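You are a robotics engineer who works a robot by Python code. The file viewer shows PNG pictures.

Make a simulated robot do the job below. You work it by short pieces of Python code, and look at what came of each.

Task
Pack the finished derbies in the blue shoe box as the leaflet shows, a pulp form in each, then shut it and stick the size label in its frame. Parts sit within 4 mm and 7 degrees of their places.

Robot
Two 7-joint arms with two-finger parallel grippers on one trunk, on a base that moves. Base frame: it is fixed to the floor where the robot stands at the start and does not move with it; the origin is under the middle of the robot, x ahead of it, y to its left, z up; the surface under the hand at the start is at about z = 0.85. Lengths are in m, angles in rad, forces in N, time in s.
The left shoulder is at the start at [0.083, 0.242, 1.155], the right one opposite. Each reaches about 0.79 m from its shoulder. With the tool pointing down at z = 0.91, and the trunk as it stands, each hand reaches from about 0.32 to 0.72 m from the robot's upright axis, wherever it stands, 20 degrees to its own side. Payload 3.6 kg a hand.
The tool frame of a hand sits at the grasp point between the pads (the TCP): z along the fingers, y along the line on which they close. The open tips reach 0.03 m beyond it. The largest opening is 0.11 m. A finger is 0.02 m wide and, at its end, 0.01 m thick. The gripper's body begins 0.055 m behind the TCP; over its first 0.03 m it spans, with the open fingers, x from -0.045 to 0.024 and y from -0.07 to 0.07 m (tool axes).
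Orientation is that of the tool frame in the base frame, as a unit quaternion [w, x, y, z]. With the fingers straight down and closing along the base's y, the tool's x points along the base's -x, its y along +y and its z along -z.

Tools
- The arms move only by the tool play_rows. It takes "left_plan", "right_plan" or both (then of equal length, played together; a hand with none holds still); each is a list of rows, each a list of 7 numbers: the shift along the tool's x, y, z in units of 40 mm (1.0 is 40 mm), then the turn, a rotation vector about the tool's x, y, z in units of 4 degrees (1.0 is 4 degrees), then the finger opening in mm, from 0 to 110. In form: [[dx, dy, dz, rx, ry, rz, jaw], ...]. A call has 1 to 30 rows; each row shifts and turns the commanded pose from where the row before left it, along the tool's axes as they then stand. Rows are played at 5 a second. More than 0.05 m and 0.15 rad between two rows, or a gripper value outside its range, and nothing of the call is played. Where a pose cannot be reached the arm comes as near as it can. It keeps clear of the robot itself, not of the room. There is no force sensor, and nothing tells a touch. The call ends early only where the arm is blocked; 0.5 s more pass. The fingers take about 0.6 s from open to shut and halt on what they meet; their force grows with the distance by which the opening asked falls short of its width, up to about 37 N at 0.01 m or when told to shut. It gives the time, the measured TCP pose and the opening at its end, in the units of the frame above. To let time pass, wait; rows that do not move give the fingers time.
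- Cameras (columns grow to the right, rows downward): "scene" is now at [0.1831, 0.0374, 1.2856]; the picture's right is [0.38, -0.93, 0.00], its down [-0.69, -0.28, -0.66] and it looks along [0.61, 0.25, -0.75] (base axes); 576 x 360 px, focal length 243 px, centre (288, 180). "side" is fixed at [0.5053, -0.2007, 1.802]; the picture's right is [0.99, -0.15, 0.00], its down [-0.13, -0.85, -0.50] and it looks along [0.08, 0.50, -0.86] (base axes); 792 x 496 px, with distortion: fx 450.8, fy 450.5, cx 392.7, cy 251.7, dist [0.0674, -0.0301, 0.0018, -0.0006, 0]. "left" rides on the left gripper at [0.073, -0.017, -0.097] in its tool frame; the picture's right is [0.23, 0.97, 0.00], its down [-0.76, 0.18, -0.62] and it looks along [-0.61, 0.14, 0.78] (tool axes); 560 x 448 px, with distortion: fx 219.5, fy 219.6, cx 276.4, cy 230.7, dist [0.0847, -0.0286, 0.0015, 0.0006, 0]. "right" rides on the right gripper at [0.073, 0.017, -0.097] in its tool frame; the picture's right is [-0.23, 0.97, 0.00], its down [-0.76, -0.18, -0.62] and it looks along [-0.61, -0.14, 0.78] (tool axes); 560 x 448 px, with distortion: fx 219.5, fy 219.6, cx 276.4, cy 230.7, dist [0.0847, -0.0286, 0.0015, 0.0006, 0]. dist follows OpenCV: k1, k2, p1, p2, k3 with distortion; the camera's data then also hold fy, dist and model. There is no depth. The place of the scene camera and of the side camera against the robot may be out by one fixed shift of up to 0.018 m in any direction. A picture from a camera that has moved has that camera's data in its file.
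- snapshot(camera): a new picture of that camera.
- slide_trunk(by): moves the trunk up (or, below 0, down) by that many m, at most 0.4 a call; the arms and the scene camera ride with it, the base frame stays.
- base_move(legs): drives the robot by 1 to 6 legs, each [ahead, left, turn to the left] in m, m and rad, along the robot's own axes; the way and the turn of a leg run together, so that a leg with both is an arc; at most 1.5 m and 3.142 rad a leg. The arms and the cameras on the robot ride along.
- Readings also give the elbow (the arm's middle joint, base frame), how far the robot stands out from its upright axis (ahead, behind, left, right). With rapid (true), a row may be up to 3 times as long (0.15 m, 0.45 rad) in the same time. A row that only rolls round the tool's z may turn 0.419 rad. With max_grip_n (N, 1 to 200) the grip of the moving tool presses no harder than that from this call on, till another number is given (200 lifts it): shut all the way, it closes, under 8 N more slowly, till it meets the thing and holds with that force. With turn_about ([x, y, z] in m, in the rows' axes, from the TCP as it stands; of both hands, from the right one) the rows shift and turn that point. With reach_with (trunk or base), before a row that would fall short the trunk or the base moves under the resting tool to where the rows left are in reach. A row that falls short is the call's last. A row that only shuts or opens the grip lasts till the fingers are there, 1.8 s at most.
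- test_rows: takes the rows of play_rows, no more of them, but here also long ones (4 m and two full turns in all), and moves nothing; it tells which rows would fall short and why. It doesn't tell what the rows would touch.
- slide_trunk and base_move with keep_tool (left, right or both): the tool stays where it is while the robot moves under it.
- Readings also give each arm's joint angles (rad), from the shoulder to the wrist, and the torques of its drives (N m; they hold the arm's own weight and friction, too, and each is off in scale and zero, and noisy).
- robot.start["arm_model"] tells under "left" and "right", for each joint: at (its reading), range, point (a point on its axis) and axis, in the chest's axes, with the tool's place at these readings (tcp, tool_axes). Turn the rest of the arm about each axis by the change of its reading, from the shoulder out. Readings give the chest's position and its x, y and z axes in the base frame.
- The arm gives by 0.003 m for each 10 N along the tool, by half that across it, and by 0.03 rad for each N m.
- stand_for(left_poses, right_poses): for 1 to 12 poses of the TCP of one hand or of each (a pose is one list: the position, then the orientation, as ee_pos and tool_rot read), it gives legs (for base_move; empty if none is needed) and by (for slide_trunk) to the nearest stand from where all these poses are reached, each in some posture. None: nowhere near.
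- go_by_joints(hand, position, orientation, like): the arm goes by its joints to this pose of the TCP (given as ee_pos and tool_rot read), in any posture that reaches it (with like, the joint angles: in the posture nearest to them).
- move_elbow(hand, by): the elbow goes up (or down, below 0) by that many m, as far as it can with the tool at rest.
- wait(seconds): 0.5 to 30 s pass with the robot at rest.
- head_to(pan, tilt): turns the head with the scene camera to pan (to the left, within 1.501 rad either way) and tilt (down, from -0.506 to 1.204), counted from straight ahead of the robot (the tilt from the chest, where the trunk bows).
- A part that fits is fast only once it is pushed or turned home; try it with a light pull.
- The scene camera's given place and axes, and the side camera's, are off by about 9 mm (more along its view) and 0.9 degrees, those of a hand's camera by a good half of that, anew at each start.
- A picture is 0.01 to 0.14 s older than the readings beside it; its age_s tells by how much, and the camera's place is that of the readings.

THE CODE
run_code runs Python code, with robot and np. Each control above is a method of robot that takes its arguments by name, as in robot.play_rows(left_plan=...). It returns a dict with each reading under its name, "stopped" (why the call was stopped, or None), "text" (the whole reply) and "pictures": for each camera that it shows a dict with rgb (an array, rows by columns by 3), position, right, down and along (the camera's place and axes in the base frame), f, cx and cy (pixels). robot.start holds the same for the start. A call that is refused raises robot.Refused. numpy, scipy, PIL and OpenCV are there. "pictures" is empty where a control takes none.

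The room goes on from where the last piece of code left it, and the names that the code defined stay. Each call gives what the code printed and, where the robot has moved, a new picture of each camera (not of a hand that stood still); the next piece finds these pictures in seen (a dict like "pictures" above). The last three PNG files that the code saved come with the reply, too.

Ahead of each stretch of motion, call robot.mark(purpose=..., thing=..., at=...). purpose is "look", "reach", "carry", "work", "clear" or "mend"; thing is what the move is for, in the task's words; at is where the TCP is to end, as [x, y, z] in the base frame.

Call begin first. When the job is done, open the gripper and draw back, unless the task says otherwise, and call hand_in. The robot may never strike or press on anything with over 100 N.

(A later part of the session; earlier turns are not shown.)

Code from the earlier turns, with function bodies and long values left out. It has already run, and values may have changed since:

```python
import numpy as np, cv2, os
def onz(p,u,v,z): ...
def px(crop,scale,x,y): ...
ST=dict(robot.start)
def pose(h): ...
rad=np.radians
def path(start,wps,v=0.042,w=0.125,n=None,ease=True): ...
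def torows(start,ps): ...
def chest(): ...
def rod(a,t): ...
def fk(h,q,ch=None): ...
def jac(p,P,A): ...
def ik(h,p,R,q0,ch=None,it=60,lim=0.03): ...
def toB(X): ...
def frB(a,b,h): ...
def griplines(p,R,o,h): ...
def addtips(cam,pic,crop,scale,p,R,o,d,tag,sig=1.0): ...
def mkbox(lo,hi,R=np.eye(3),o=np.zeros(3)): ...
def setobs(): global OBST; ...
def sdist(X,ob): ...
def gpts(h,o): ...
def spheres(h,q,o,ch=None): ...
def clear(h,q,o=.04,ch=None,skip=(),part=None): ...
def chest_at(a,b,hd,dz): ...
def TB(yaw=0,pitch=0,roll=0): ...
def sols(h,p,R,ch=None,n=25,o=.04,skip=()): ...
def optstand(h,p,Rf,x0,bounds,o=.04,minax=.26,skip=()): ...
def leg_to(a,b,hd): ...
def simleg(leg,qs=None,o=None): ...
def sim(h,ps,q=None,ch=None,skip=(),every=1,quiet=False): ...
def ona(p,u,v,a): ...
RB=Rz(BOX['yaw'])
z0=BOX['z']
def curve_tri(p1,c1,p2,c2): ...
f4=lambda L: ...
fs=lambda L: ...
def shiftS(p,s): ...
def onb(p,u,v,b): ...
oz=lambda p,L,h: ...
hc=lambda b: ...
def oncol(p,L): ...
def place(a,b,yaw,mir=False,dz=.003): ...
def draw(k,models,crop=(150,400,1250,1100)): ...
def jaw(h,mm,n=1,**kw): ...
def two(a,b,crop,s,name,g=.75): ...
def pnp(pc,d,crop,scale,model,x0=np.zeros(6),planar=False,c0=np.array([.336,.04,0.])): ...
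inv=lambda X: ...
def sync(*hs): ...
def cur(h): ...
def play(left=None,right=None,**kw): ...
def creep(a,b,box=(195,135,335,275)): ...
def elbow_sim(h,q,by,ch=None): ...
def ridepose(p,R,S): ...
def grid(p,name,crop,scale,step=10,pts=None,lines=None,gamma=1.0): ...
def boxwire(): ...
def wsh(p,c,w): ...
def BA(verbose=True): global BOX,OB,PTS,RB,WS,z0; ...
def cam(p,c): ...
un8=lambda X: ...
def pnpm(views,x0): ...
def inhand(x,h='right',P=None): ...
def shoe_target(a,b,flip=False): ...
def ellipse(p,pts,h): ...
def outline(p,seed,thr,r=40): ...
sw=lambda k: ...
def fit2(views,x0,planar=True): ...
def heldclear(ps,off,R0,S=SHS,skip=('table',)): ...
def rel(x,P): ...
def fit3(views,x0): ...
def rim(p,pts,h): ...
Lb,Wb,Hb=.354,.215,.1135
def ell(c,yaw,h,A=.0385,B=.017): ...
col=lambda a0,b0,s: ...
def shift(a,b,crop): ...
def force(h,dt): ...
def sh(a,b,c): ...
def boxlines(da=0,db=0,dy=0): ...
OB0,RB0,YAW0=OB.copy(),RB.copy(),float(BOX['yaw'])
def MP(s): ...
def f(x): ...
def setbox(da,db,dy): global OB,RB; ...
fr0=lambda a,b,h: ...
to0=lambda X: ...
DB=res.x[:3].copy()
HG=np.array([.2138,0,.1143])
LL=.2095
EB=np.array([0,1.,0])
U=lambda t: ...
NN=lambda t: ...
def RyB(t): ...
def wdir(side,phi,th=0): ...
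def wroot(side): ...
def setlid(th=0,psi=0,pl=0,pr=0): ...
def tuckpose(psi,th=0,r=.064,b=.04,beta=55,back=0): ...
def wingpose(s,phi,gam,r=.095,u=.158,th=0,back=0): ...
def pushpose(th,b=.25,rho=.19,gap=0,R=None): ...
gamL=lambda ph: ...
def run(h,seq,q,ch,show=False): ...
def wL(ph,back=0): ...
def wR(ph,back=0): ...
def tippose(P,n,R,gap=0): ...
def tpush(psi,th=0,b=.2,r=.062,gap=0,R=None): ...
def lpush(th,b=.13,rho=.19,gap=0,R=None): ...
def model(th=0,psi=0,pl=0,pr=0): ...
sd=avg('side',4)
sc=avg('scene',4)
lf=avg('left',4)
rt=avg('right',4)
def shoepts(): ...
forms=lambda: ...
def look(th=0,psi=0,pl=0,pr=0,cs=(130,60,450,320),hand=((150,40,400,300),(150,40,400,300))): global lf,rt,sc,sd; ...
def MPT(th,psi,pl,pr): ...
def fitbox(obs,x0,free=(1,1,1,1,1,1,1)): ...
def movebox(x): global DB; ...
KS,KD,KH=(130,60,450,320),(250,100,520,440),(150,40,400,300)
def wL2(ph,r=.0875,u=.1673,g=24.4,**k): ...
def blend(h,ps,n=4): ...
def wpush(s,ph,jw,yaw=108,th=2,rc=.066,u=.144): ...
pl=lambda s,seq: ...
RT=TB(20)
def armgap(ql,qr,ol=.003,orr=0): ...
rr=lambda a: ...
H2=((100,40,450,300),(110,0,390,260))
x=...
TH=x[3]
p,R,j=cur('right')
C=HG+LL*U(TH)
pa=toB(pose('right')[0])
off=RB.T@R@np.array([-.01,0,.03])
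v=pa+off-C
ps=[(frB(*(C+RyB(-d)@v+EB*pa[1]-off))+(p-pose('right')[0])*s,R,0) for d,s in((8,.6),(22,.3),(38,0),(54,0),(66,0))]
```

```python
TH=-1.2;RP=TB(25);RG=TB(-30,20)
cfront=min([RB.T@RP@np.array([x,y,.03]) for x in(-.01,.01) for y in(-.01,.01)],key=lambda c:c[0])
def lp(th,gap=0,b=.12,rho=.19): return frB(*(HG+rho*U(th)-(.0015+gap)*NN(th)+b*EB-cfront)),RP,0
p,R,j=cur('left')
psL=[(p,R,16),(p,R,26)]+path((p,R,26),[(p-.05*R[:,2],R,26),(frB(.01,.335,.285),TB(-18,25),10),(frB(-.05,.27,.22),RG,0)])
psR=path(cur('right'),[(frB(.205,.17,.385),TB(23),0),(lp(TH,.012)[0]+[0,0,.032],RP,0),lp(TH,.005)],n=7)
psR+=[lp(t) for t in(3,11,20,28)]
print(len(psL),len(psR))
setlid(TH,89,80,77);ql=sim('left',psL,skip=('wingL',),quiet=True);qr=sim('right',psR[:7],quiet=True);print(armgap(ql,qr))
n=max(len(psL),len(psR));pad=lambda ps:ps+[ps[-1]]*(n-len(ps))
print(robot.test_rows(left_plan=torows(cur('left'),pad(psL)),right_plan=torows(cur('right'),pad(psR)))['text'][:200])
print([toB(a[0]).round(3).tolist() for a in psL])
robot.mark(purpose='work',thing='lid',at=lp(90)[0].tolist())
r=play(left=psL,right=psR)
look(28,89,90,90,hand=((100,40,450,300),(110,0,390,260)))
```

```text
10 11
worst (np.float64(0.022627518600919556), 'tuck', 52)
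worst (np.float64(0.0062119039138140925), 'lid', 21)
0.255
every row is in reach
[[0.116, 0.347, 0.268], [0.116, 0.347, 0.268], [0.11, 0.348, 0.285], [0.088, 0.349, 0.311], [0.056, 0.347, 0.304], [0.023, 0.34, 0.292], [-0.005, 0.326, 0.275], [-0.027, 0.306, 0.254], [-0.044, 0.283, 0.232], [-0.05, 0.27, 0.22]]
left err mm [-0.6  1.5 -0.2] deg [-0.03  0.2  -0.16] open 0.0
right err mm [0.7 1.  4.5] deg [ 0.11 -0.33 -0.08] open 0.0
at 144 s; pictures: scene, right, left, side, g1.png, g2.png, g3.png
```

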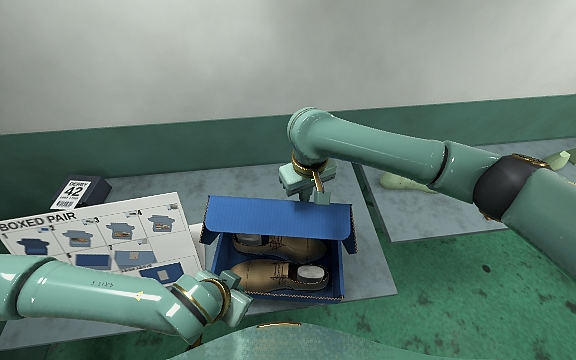

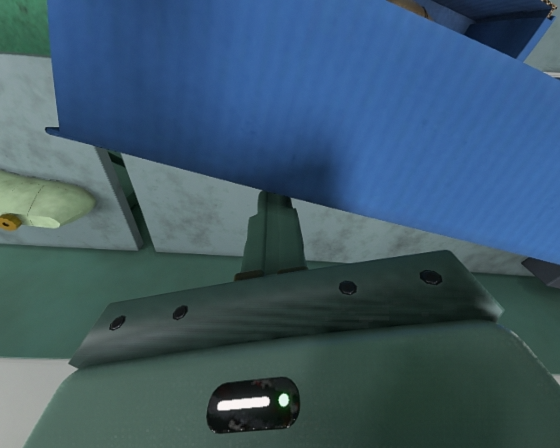

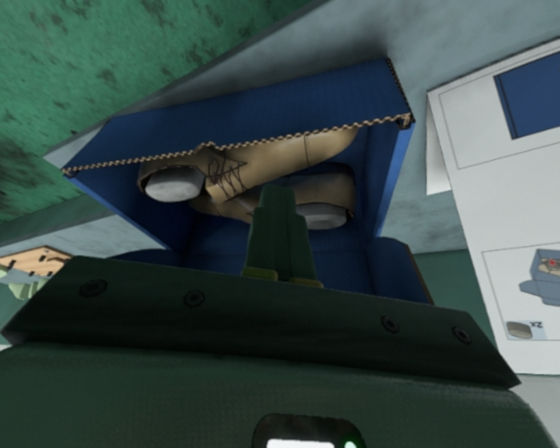

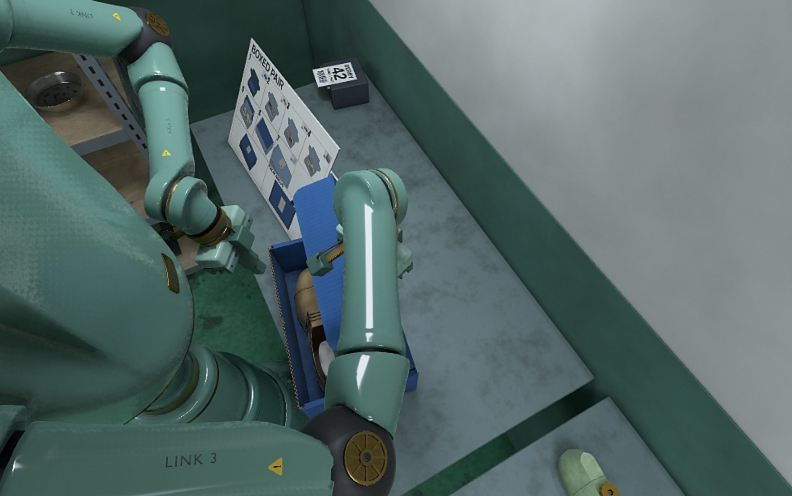

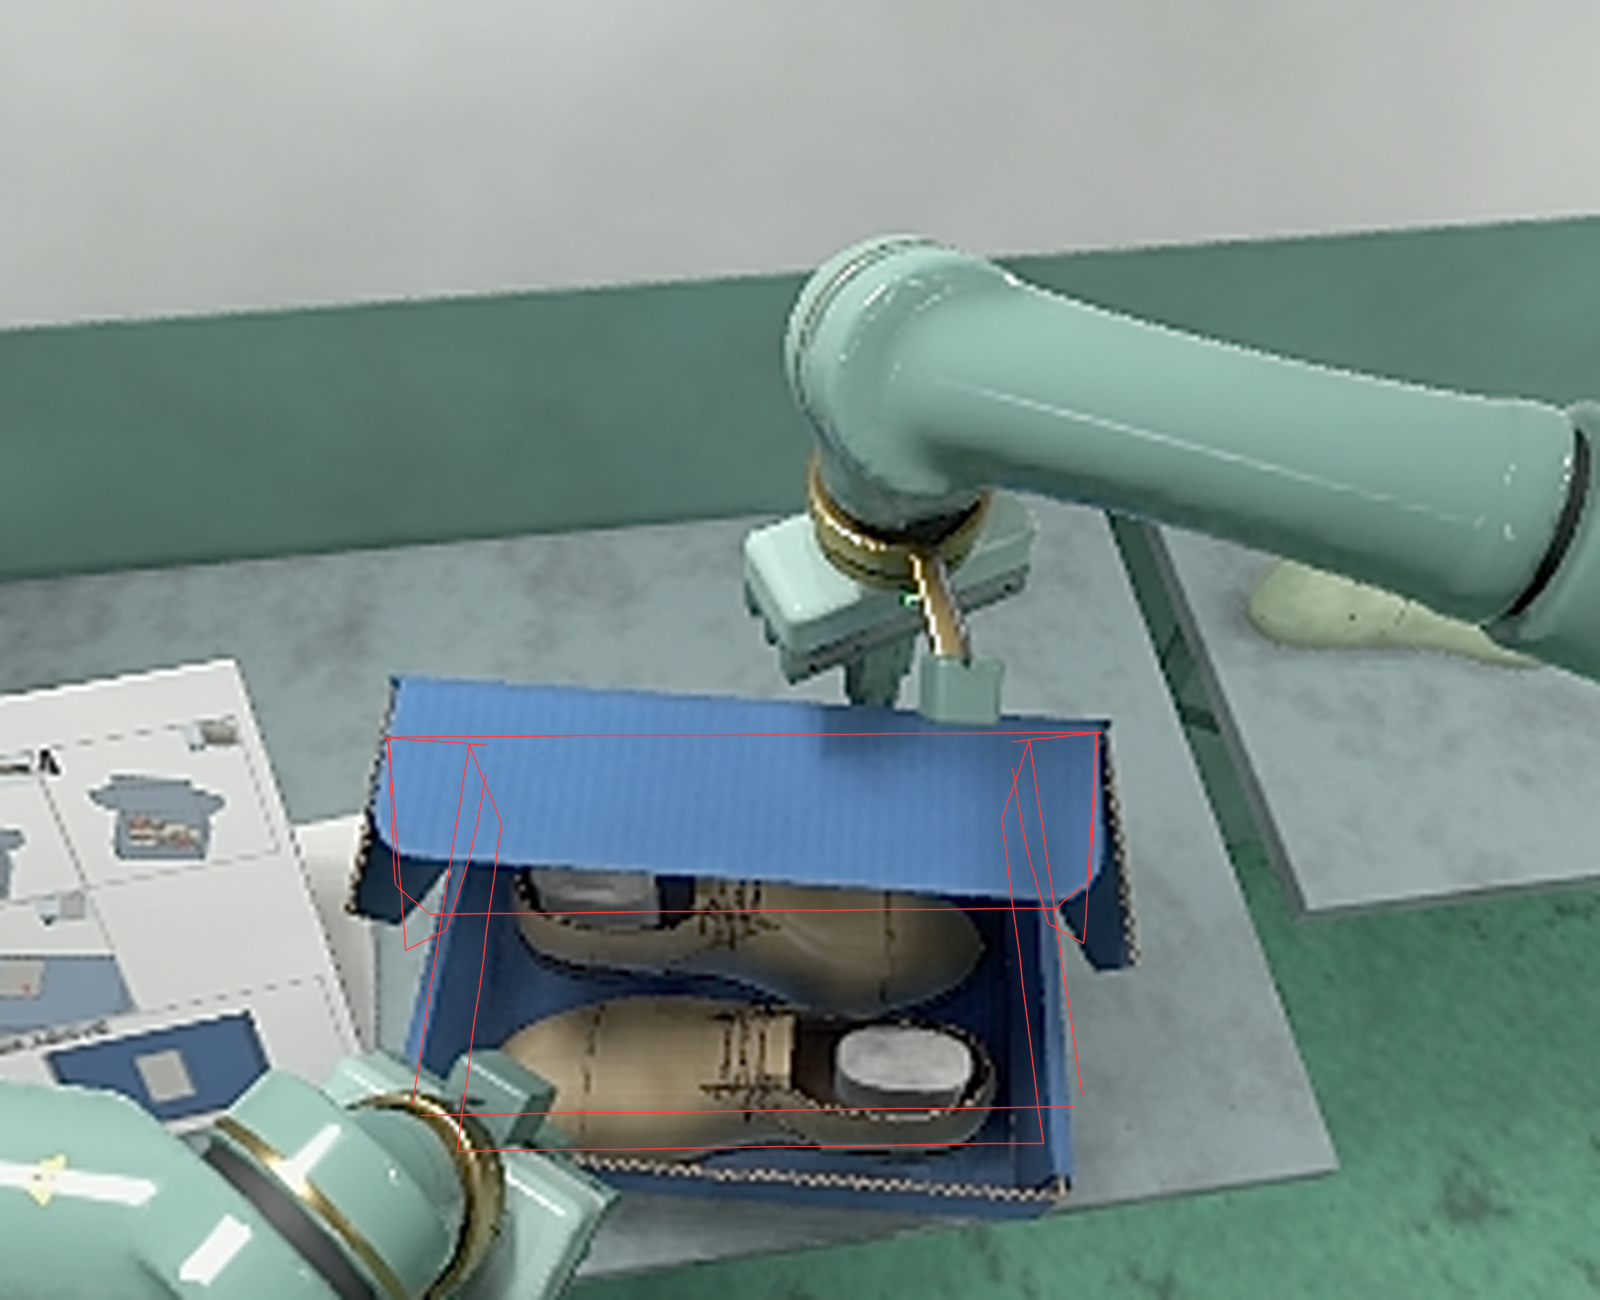

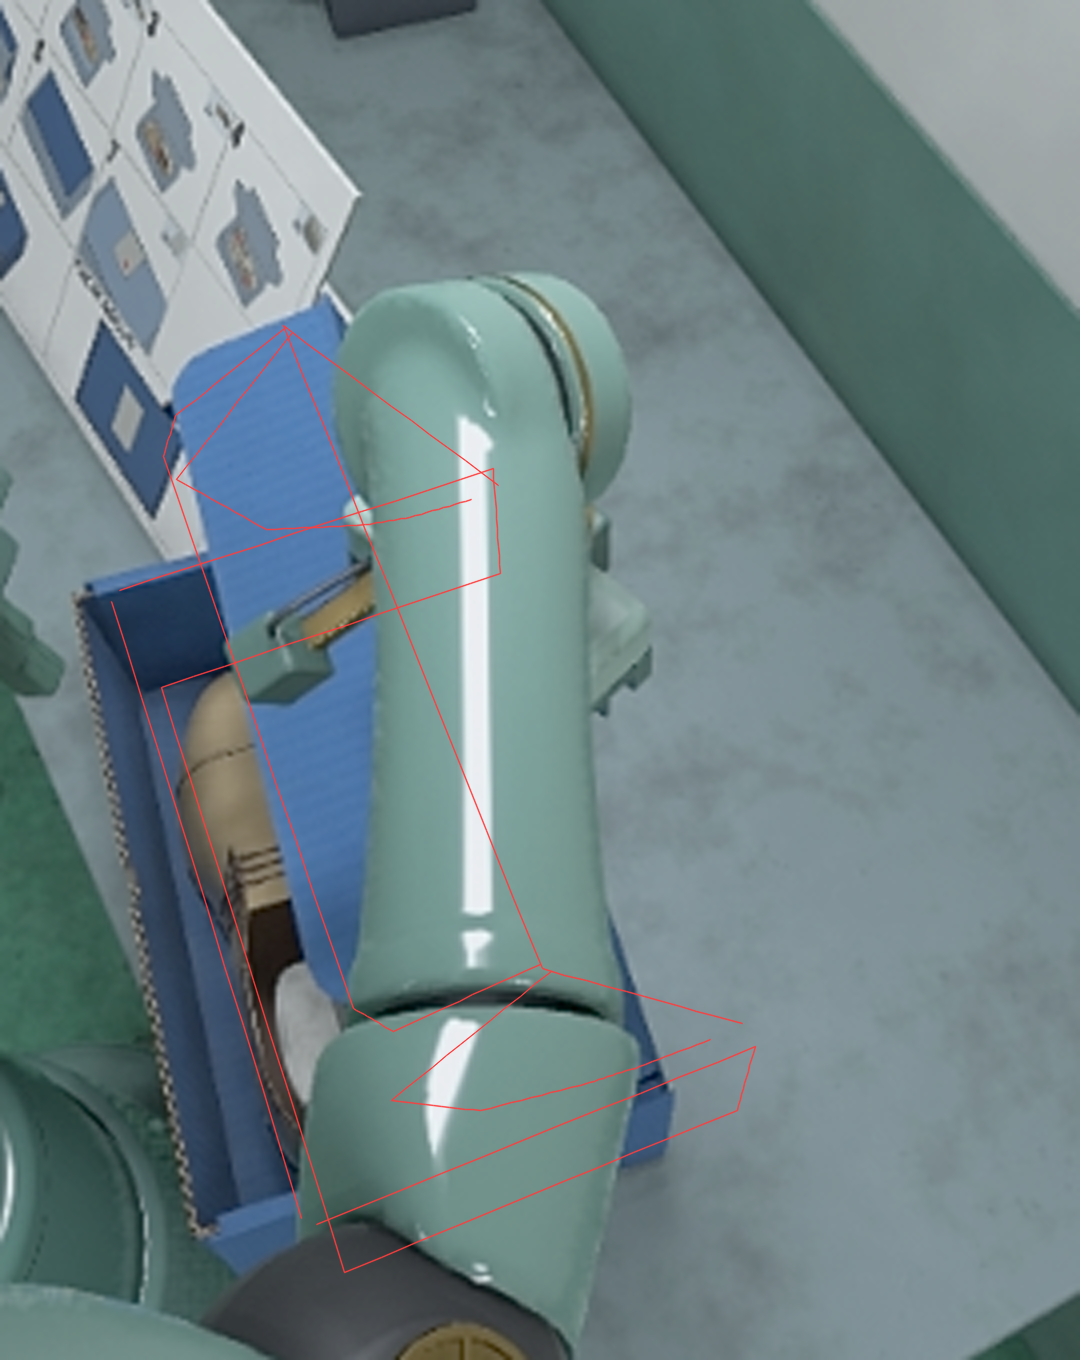

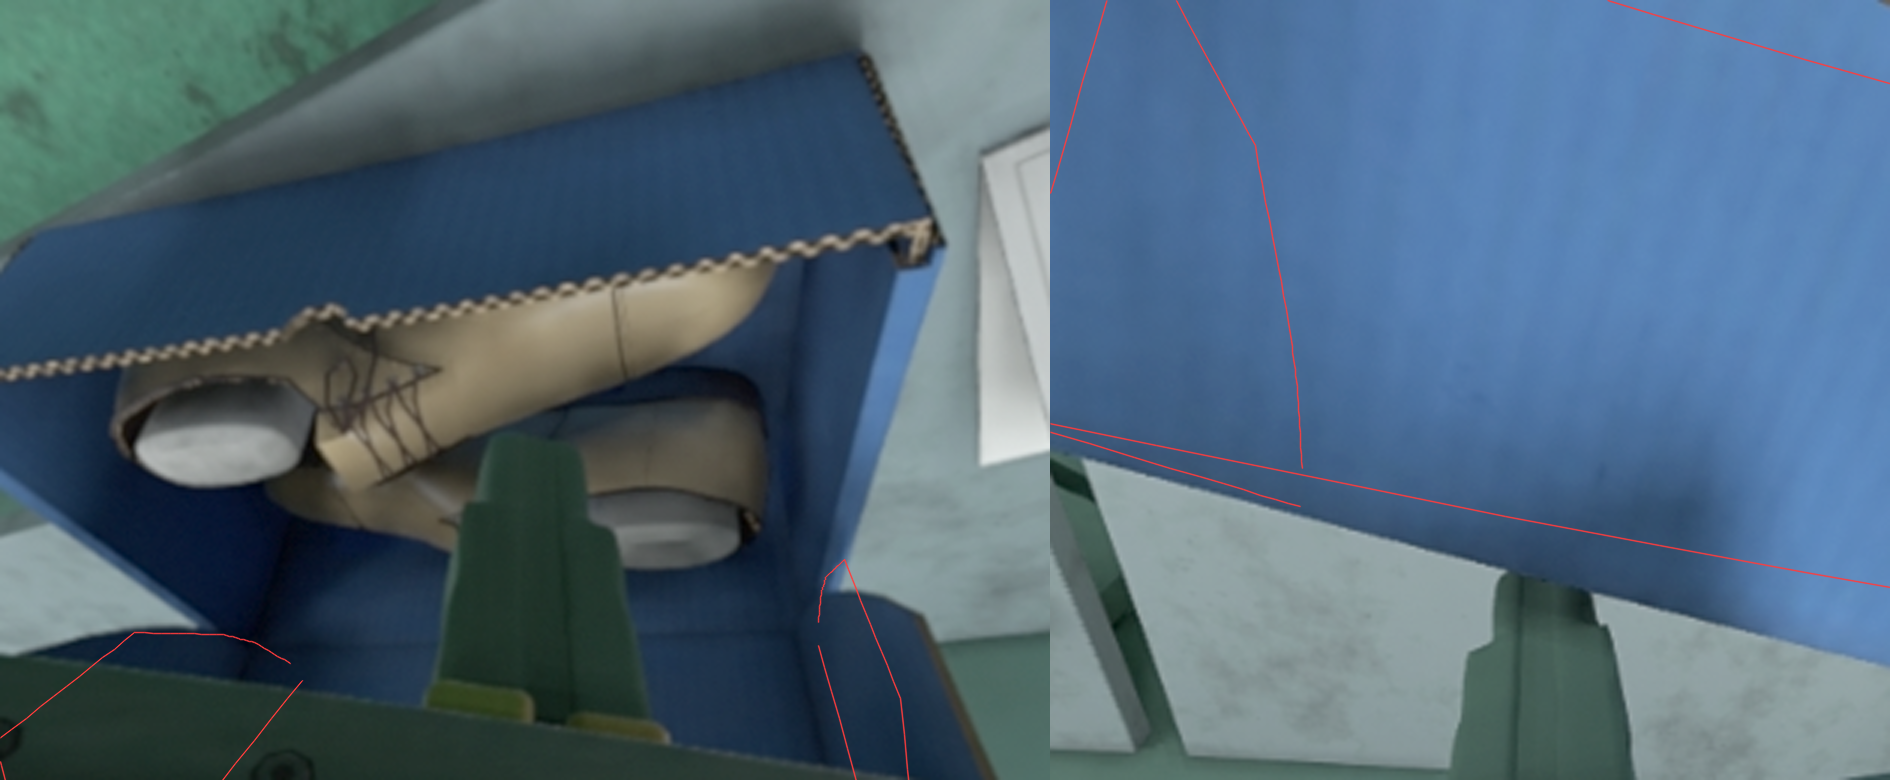

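```python
x=fitbox([(cam(lf,'left'),H2[0],3,[('wLb',920,617),(('hL','hR'),720,634),('FLb',858,52),('fwL',926,222),(('fwL','fwR'),100,360),(('FLb','FRb'),200,200),(('BLt','FLt'),880,455)]),
 (cam(rt,'right'),H2[1],3,[(('cL','cR'),1300-1050,518),(('cL','cR'),1800-1050,642)]),
 (cam(sd,'side'),KD,4,[('BRb',660,1160),('BRt',673,1092),('FLt',86,583),('fwL',77,597),('fwR',197,1235)]),
 (cam(sc,'scene'),KS,5,[('FRb',1040,1217),(('cL','cR'),600,692),(('tL','tR'),800,882),('wRt',1134,965),('wRb',1097,968),('wLt',350,910),('wLb',398,922),('fwR',1064,1197)])],[-25,3,-5,15,89,79,77])
x=np.array(x);DBprev=DB.copy();movebox(x)
print('FR corner in old frame',to0(frB(0,0,0)).round(3),'FL',to0(frB(0,Lb,0)).round(3),'TCP R',toB(pose('right')[0]).round(4),'L',toB(pose('left')[0]).round(3))
cS=cam(sc,'scene');print('table edge',[toB(onz(cS,*px(KS,5,*a),z0)).round(3) for a in[(1337,1168),(1150,1197),(600,1275)]])
M=model(*x[3:])
grid(cS,'g1.png',(190,170,400,330),8,0,lines=M+forms(),pts=shoepts(),gamma=.7)
grid(cam(lf,'left'),'g2.png',(30,20,460,290),4,0,lines=M[:2]+M[4:]+forms(),pts=shoepts(),gamma=.6)
```

```text
da,db,dyaw,th,psi,pl,pr [-30.1   0.2  -4.7  16.6  89.4  80.8  80.2] res [ 0.2 -0.9  0.2  1.9 -3.   0.   1.   0.2 -0.9  0.7 -0.5  0.8  0.9 -0.8  0.2  1.4  0.2  0.9  0.2 -0.1  0.7  0.  -0.7  1.3  0.2  0.   0.  -0.4 -0.1  0.4  0.2
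 -0.1  0.4 -0.   0.6  0. ]
box from start [-0.035  -0.0239] -11.03
FR corner in old frame [-0.067 -0.     0.   ] FL [0.001 0.347 0.   ] TCP R [0.175  0.121  0.3173] L [-0.027  0.261  0.22 ]
table edge [array([ 0.043, -0.183,  0.   ]), array([ 0.019, -0.068,  0.   ]), array([-0.044,  0.251,  0.   ])]
at 144 s; pictures: g1.png, g2.png
```

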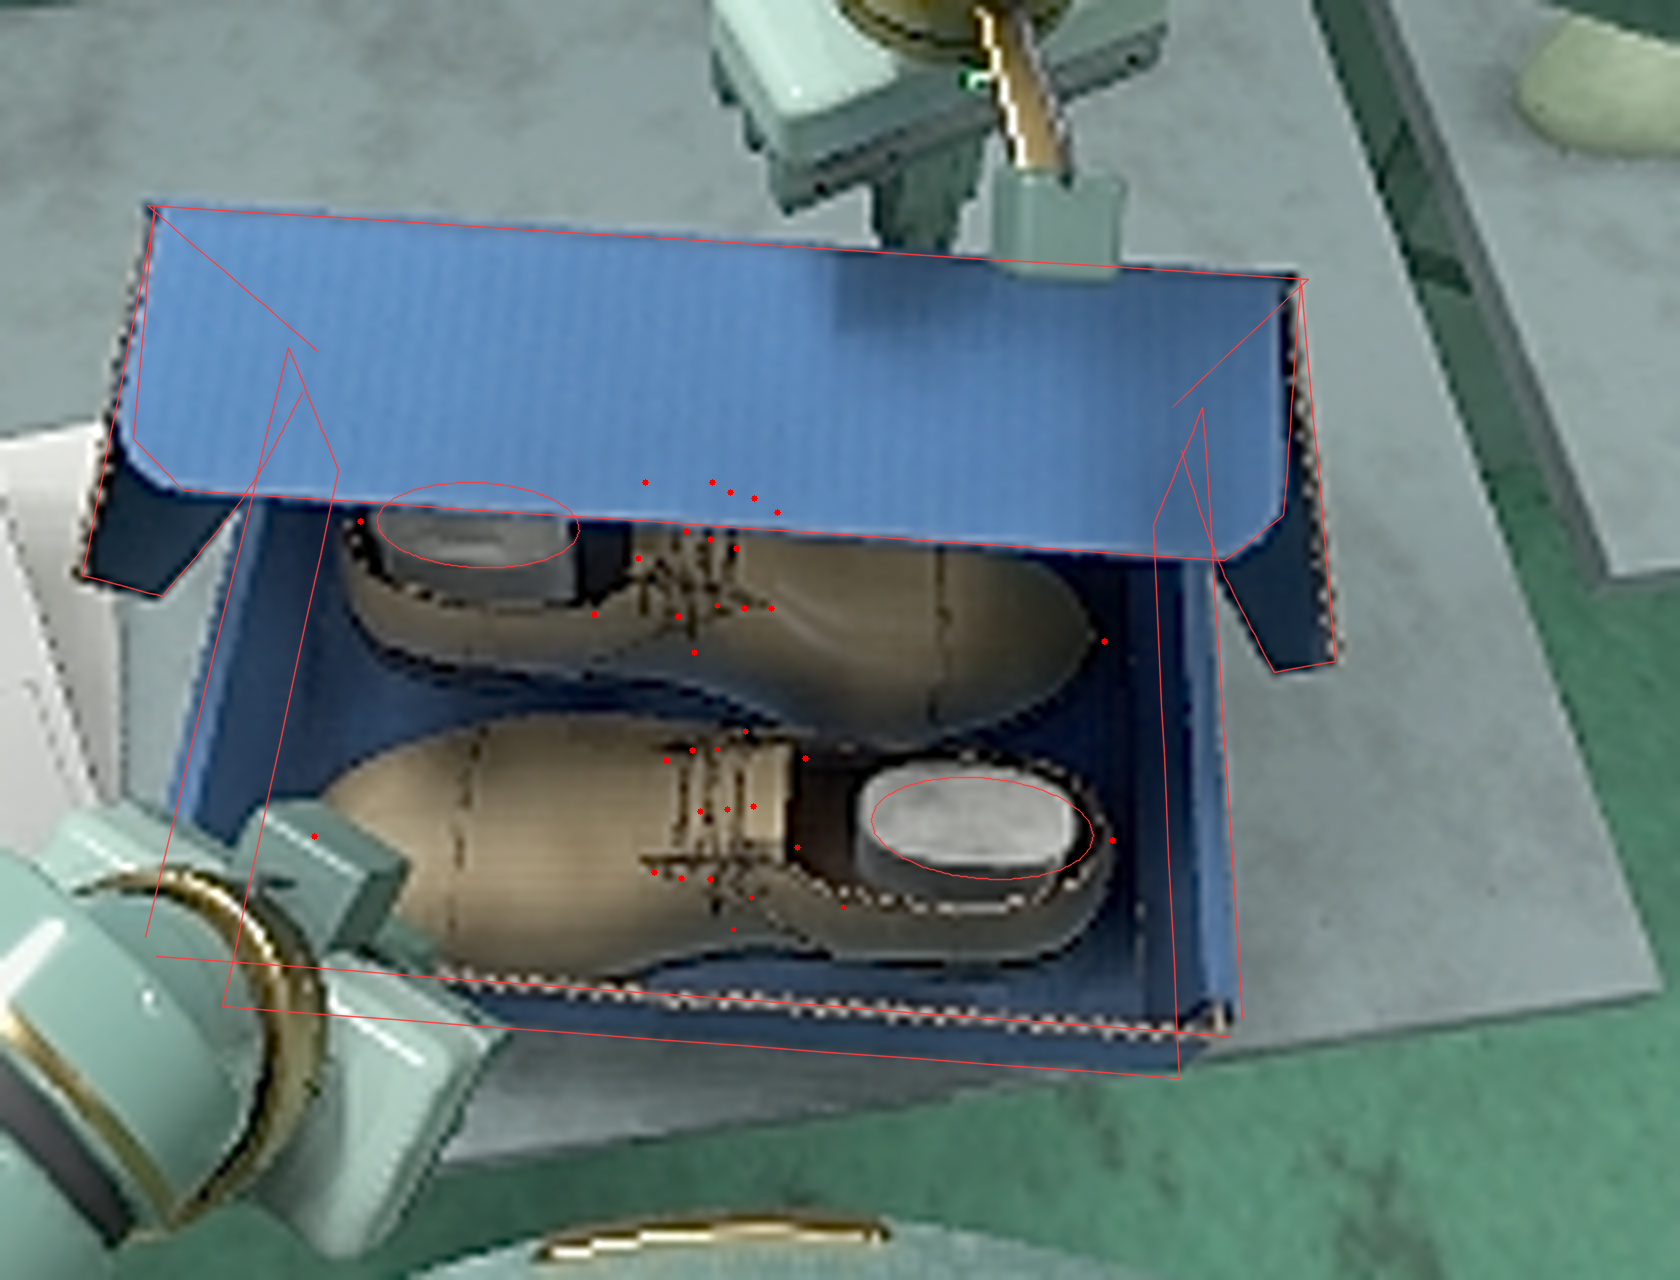

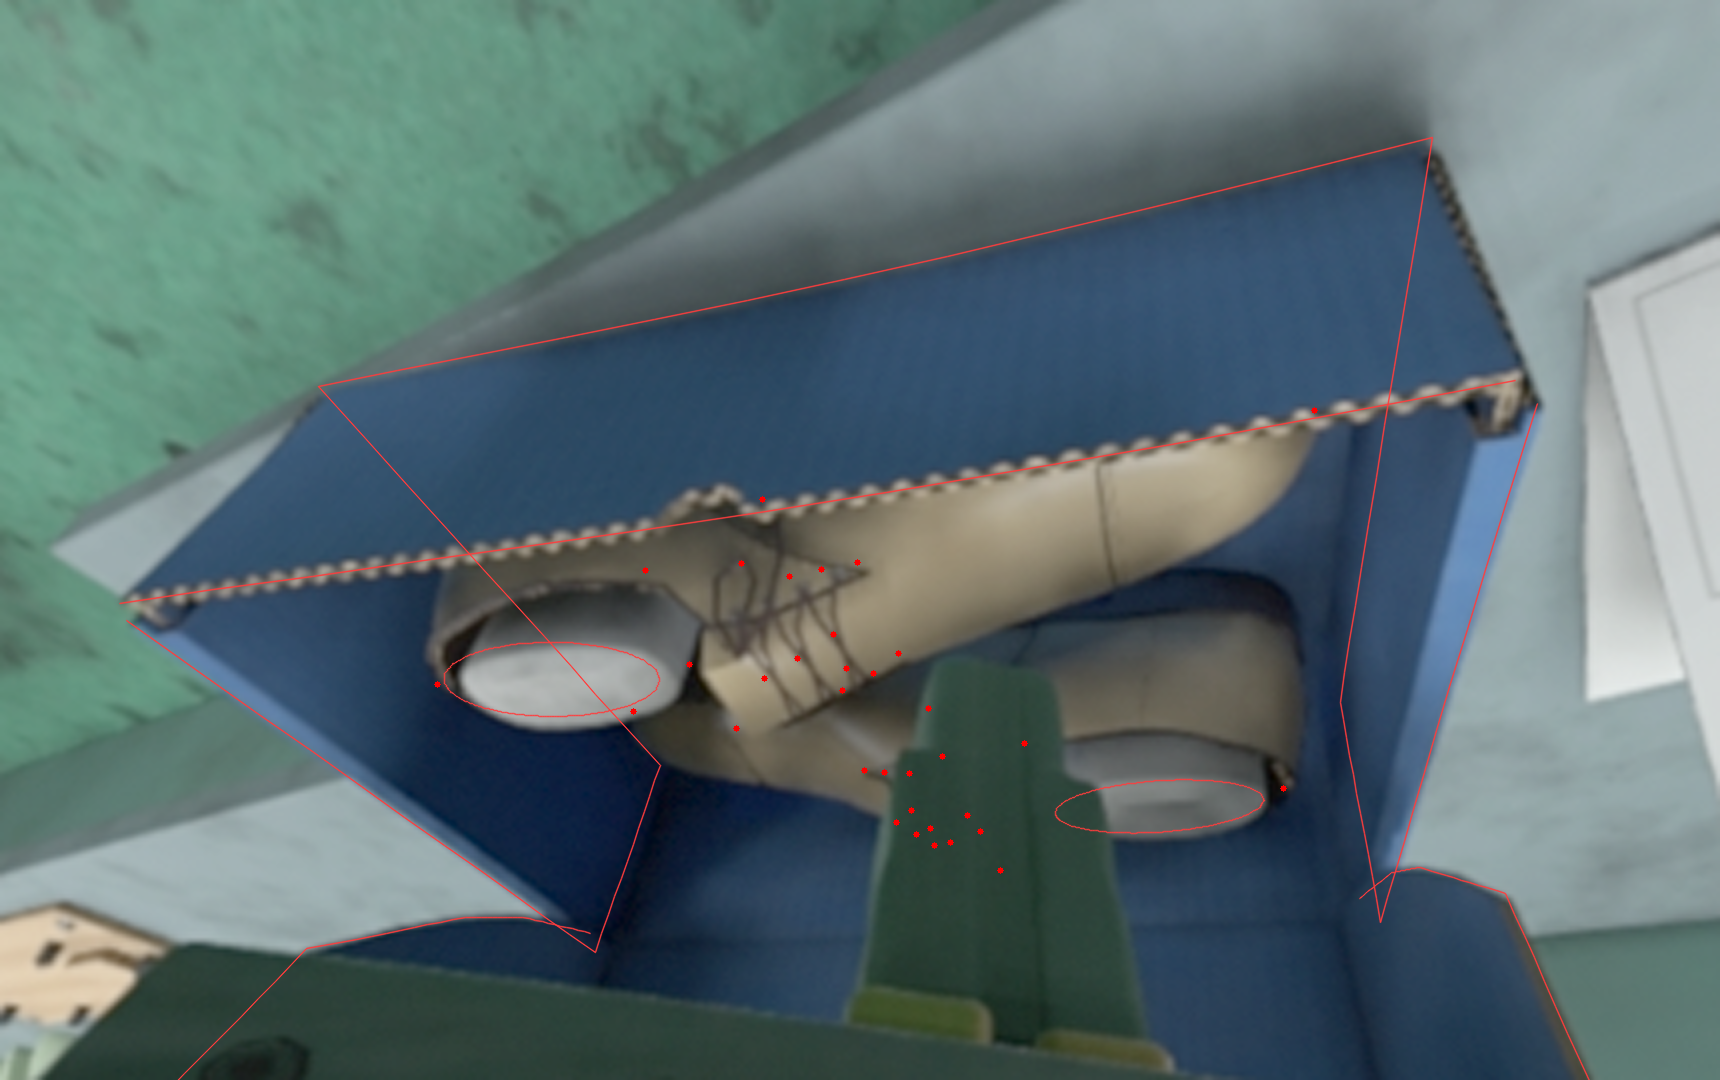

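```python
def R0(yaw,pitch=0,roll=0): return RB0@RB.T@TB(yaw,pitch,roll)
def tipat(P,R,d):
    """TCP so that the closed tips' foremost corner along d is at P (base frame)"""
    c=max([R@np.array([x,y,.03]) for x in(-.01,.01) for y in(-.01,.01)],key=lambda c:c@d);return P-c
RGp=R0(-35,22);dA=RB0[:,0]
P0=frB(-.004,.112,.07);print(to0(P0))
preL=(tipat(P0-.012*dA,RGp,dA),RGp,0);endL=(tipat(P0+.058*dA,RGp,dA),RGp,0)
psL=path(cur('left'),[(tipat(P0-.022*dA,RGp,dA)+[0,0,.06]+.05*RB0[:,1],RGp,0),preL])
p,R,j=cur('right')
psR=[lp(12),lp(6),lp(0,.002)]+path(lp(0,.002),[(lp(-3,.004)[0]+[0,0,.045],RP,0),(frB(.19,.03,.385),TB(15,10),14),(frB(.11,-.01,.36),TB(3,28),26)])
setlid(16,89,80,80);ql=sim('left',psL);setlid(0,89,80,80);qr=sim('right',psR,every=2)
pushL=path(preL,[endL],v=.012)
print(robot.test_rows(left_plan=torows(cur('left'),psL+pushL))['text'][:300])
# pinch sequence with the box back in place
keep=DB.copy();setbox(.012,-.024,rad(-1))
def pin(s,ph,th,back=0): return wingpose(s,ph,30,r=.102,u=.152,th=th,back=back)
for s,q in(('left',ql),('right',qr)):
    run(s,[('app',*pin(s,80,2,.05)),('p',*pin(s,80,2)),('in',*pin(s,93,2)),('20',*pin(s,93,20)),('38',*pin(s,93,38))],q,chest(),True)
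    ps=path(cur(s),[(*pin(s,80,2,.05),20),(*pin(s,93,2),0),(*pin(s,93,20),0),(*pin(s,93,40),0),(*pin(s,93,40,.04),20)],v=.08,w=.25)
    print(len(ps),robot.test_rows(**{s+'_plan':torows(cur(s),ps)})['text'][:400])
setbox(*keep)
```

```text
[-0.0494  0.1106  0.07  ]
0 [-0.036  0.242  0.213] [ 0.72  0.59 -1.87  2.13  0.64 -1.52  1.72] e0.000 clr 0.073 wF 23 elb [-0.09  0.55  0.46]
1 [-0.048  0.207  0.194] [ 0.65  0.47 -1.87  2.03  0.59 -1.56  1.78] e0.000 clr 0.061 wF 22 elb [-0.09  0.52  0.44]
2 [-0.055  0.174  0.17 ] [ 0.59  0.36 -1.88  1.9   0.54 -1.55  1.81] e0.000 clr 0.048 wF 22 elb [-0.1   0.48  0.42]
3 [-0.058  0.144  0.142] [ 0.54  0.25 -1.89  1.73  0.49 -1.48  1.81] e0.000 clr 0.038 wF 22 elb [-0.1   0.45  0.41]
4 [-0.047  0.119  0.11 ] [ 0.53  0.14 -1.91  1.52  0.46 -1.36  1.78] e0.000 clr 0.027 wF 22 elb [-0.1   0.41  0.4 ]
5 [-0.039  0.109  0.094] [ 0.53  0.08 -1.92  1.4   0.45 -1.28  1.75] e0.000 clr 0.019 wF 22 elb [-0.1  0.4  0.4]
worst (np.float64(0.01875937982411249), 'wF', 22)
0 [0.189 0.115 0.33 ] [ 1.03  0.36 -1.34  1.58  1.7  -1.95  1.39] e0.000 clr -0.003 tuck 8 elb [ 0.08 -0.15  0.53]
2 [0.231 0.115 0.334] [ 1.06  0.31 -1.29  1.4   1.7  -1.93  1.24] e0.000 clr 0.003 lid 23 elb [ 0.09 -0.14  0.53]
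4 [0.24  0.111 0.381] [ 1.14  0.34 -1.28  1.46  1.79 -2.    1.34] e0.000 clr 0.031 tuck 23 elb [ 0.1  -0.14  0.56]
6 [0.2   0.042 0.385] [ 1.07  0.63 -1.28  1.87  1.69 -1.94  1.59] e0.000 clr 0.029 tuck 23 elb [ 0.07 -0.23  0.56]
8 [0.152 0.002 0.378] [ 0.94  0.83 -1.3   2.22  1.39 -1.89  1.87] e0.000 clr 0.021 tuck 23 elb [ 0.02 -0.29  0.55]
10 [ 0.11 -0.01  0.36] [ 0.8   0.89 -1.38  2.4   1.08 -1.94  2.12] e0.000 clr 0.013 tuck 22 elb [-0.01 -0.3   0.53]
worst (np.float64(-0.006113249596010266), 'tuck', 20)
every row is in reach
app [0.082 0.364 0.305] [ 0.89  0.9  -1.62  2.21  0.74 -1.49  1.85] e0.000 clr 0.102 ('leaf', 22) elb [-0.07  0.65  0.54]
p [0.108 0.36  0.263] [ 0.86  0.82 -1.64  2.01  0.66 -1.34  1.79] e0.000 clr 0.073 ('leaf', 22) elb [-0.07  0.64  0.52]
in [0.107 0.337 0.263] [ 0.81  0.69 -1.57  1.98  0.74 -1.62  2.08] e0.000 clr 0.090 ('leaf', 22) elb [-0.06  0.6   0.5 ]
20 [0.066 0.337 0.222] [ 0.6   0.66 -1.69  1.93  0.15 -1.66  2.35] e0.000 clr 0.082 ('wL', 23) elb [-0.1   0.6   0.46]
38 [0.04  0.337 0.171] [ 0.43  0.52 -1.78  1.58 -0.3  -1.73  2.68] e0.000 clr 0.037 ('wL', 23) elb [-0.13  0.56  0.42]
8 every row is in reach
app [ 0.082 -0.01   0.305] [ 0.78  0.91 -1.44  2.14  0.77 -1.38  1.56] e0.000 clr 0.161 ('wR', 23) elb [-0.14 -0.28  0.53]
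p [ 0.108 -0.006  0.263] [ 0.76  0.82 -1.46  1.95  0.69 -1.24  1.49] e0.000 clr 0.119 ('wR', 23) elb [-0.13 -0.26  0.51]
in [0.107 0.017 0.263] [ 0.71  0.69 -1.4   1.93  0.7  -1.51  1.8 ] e0.000 clr 0.119 ('wR', 11) elb [-0.12 -0.23  0.48]
20 [0.066 0.017 0.222] [ 0.49  0.7  -1.5   1.91  0.03 -1.41  2.06] e0.000 clr 0.082 ('wR', 11) elb [-0.17 -0.23  0.45]
38 [0.04  0.017 0.171] [ 0.32  0.59 -1.58  1.58 -0.57 -1.41  2.47] e0.000 clr 0.037 ('wR', 11) elb [-0.2  -0.2   0.42]
8 every row is in reach
at 144 s; pictures: scene, side
```

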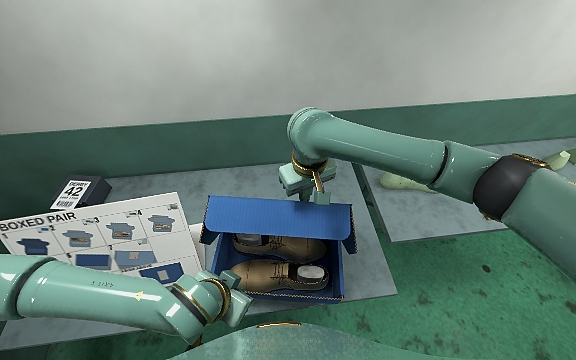

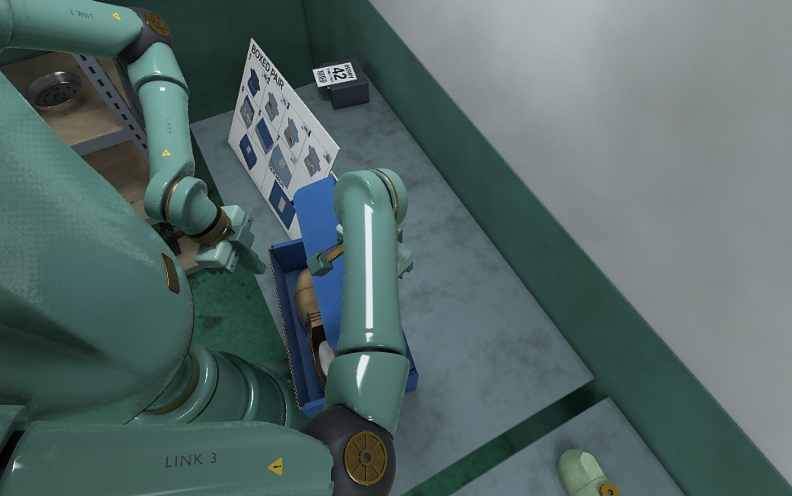

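```python
psR=[lp(12),lp(6),lp(0,.002)]+path(lp(0,.002),[(lp(-3,.004)[0]+[0,0,.045],RP,0),(frB(.20,.03,.385),TB(15,10),14),(frB(.125,-.025,.36),TB(8,26),26)])
robot.mark(purpose='mend',thing='shoe box',at=endL[0].tolist())
r=play(left=psL+pushL+path(endL,[(endL[0]-.012*dA+[0,0,.012],RGp,0)],n=1),right=psR)
setbox(.008,-.024,rad(-2));DB=np.array([.008,-.024,rad(-2)])
look(2,89,80,80,hand=((30,20,400,290),(150,0,400,260)))
```

```text
left err mm [1.5 1.7 0.1] deg [-0.13 -0.12 -0.3 ] open 0.0
right err mm [-0.5  1.3 -0.5] deg [-0.04 -0.03  0.07] open 0.0259
at 147 s; pictures: scene, right, left, side, g1.png, g2.png, g3.png
```

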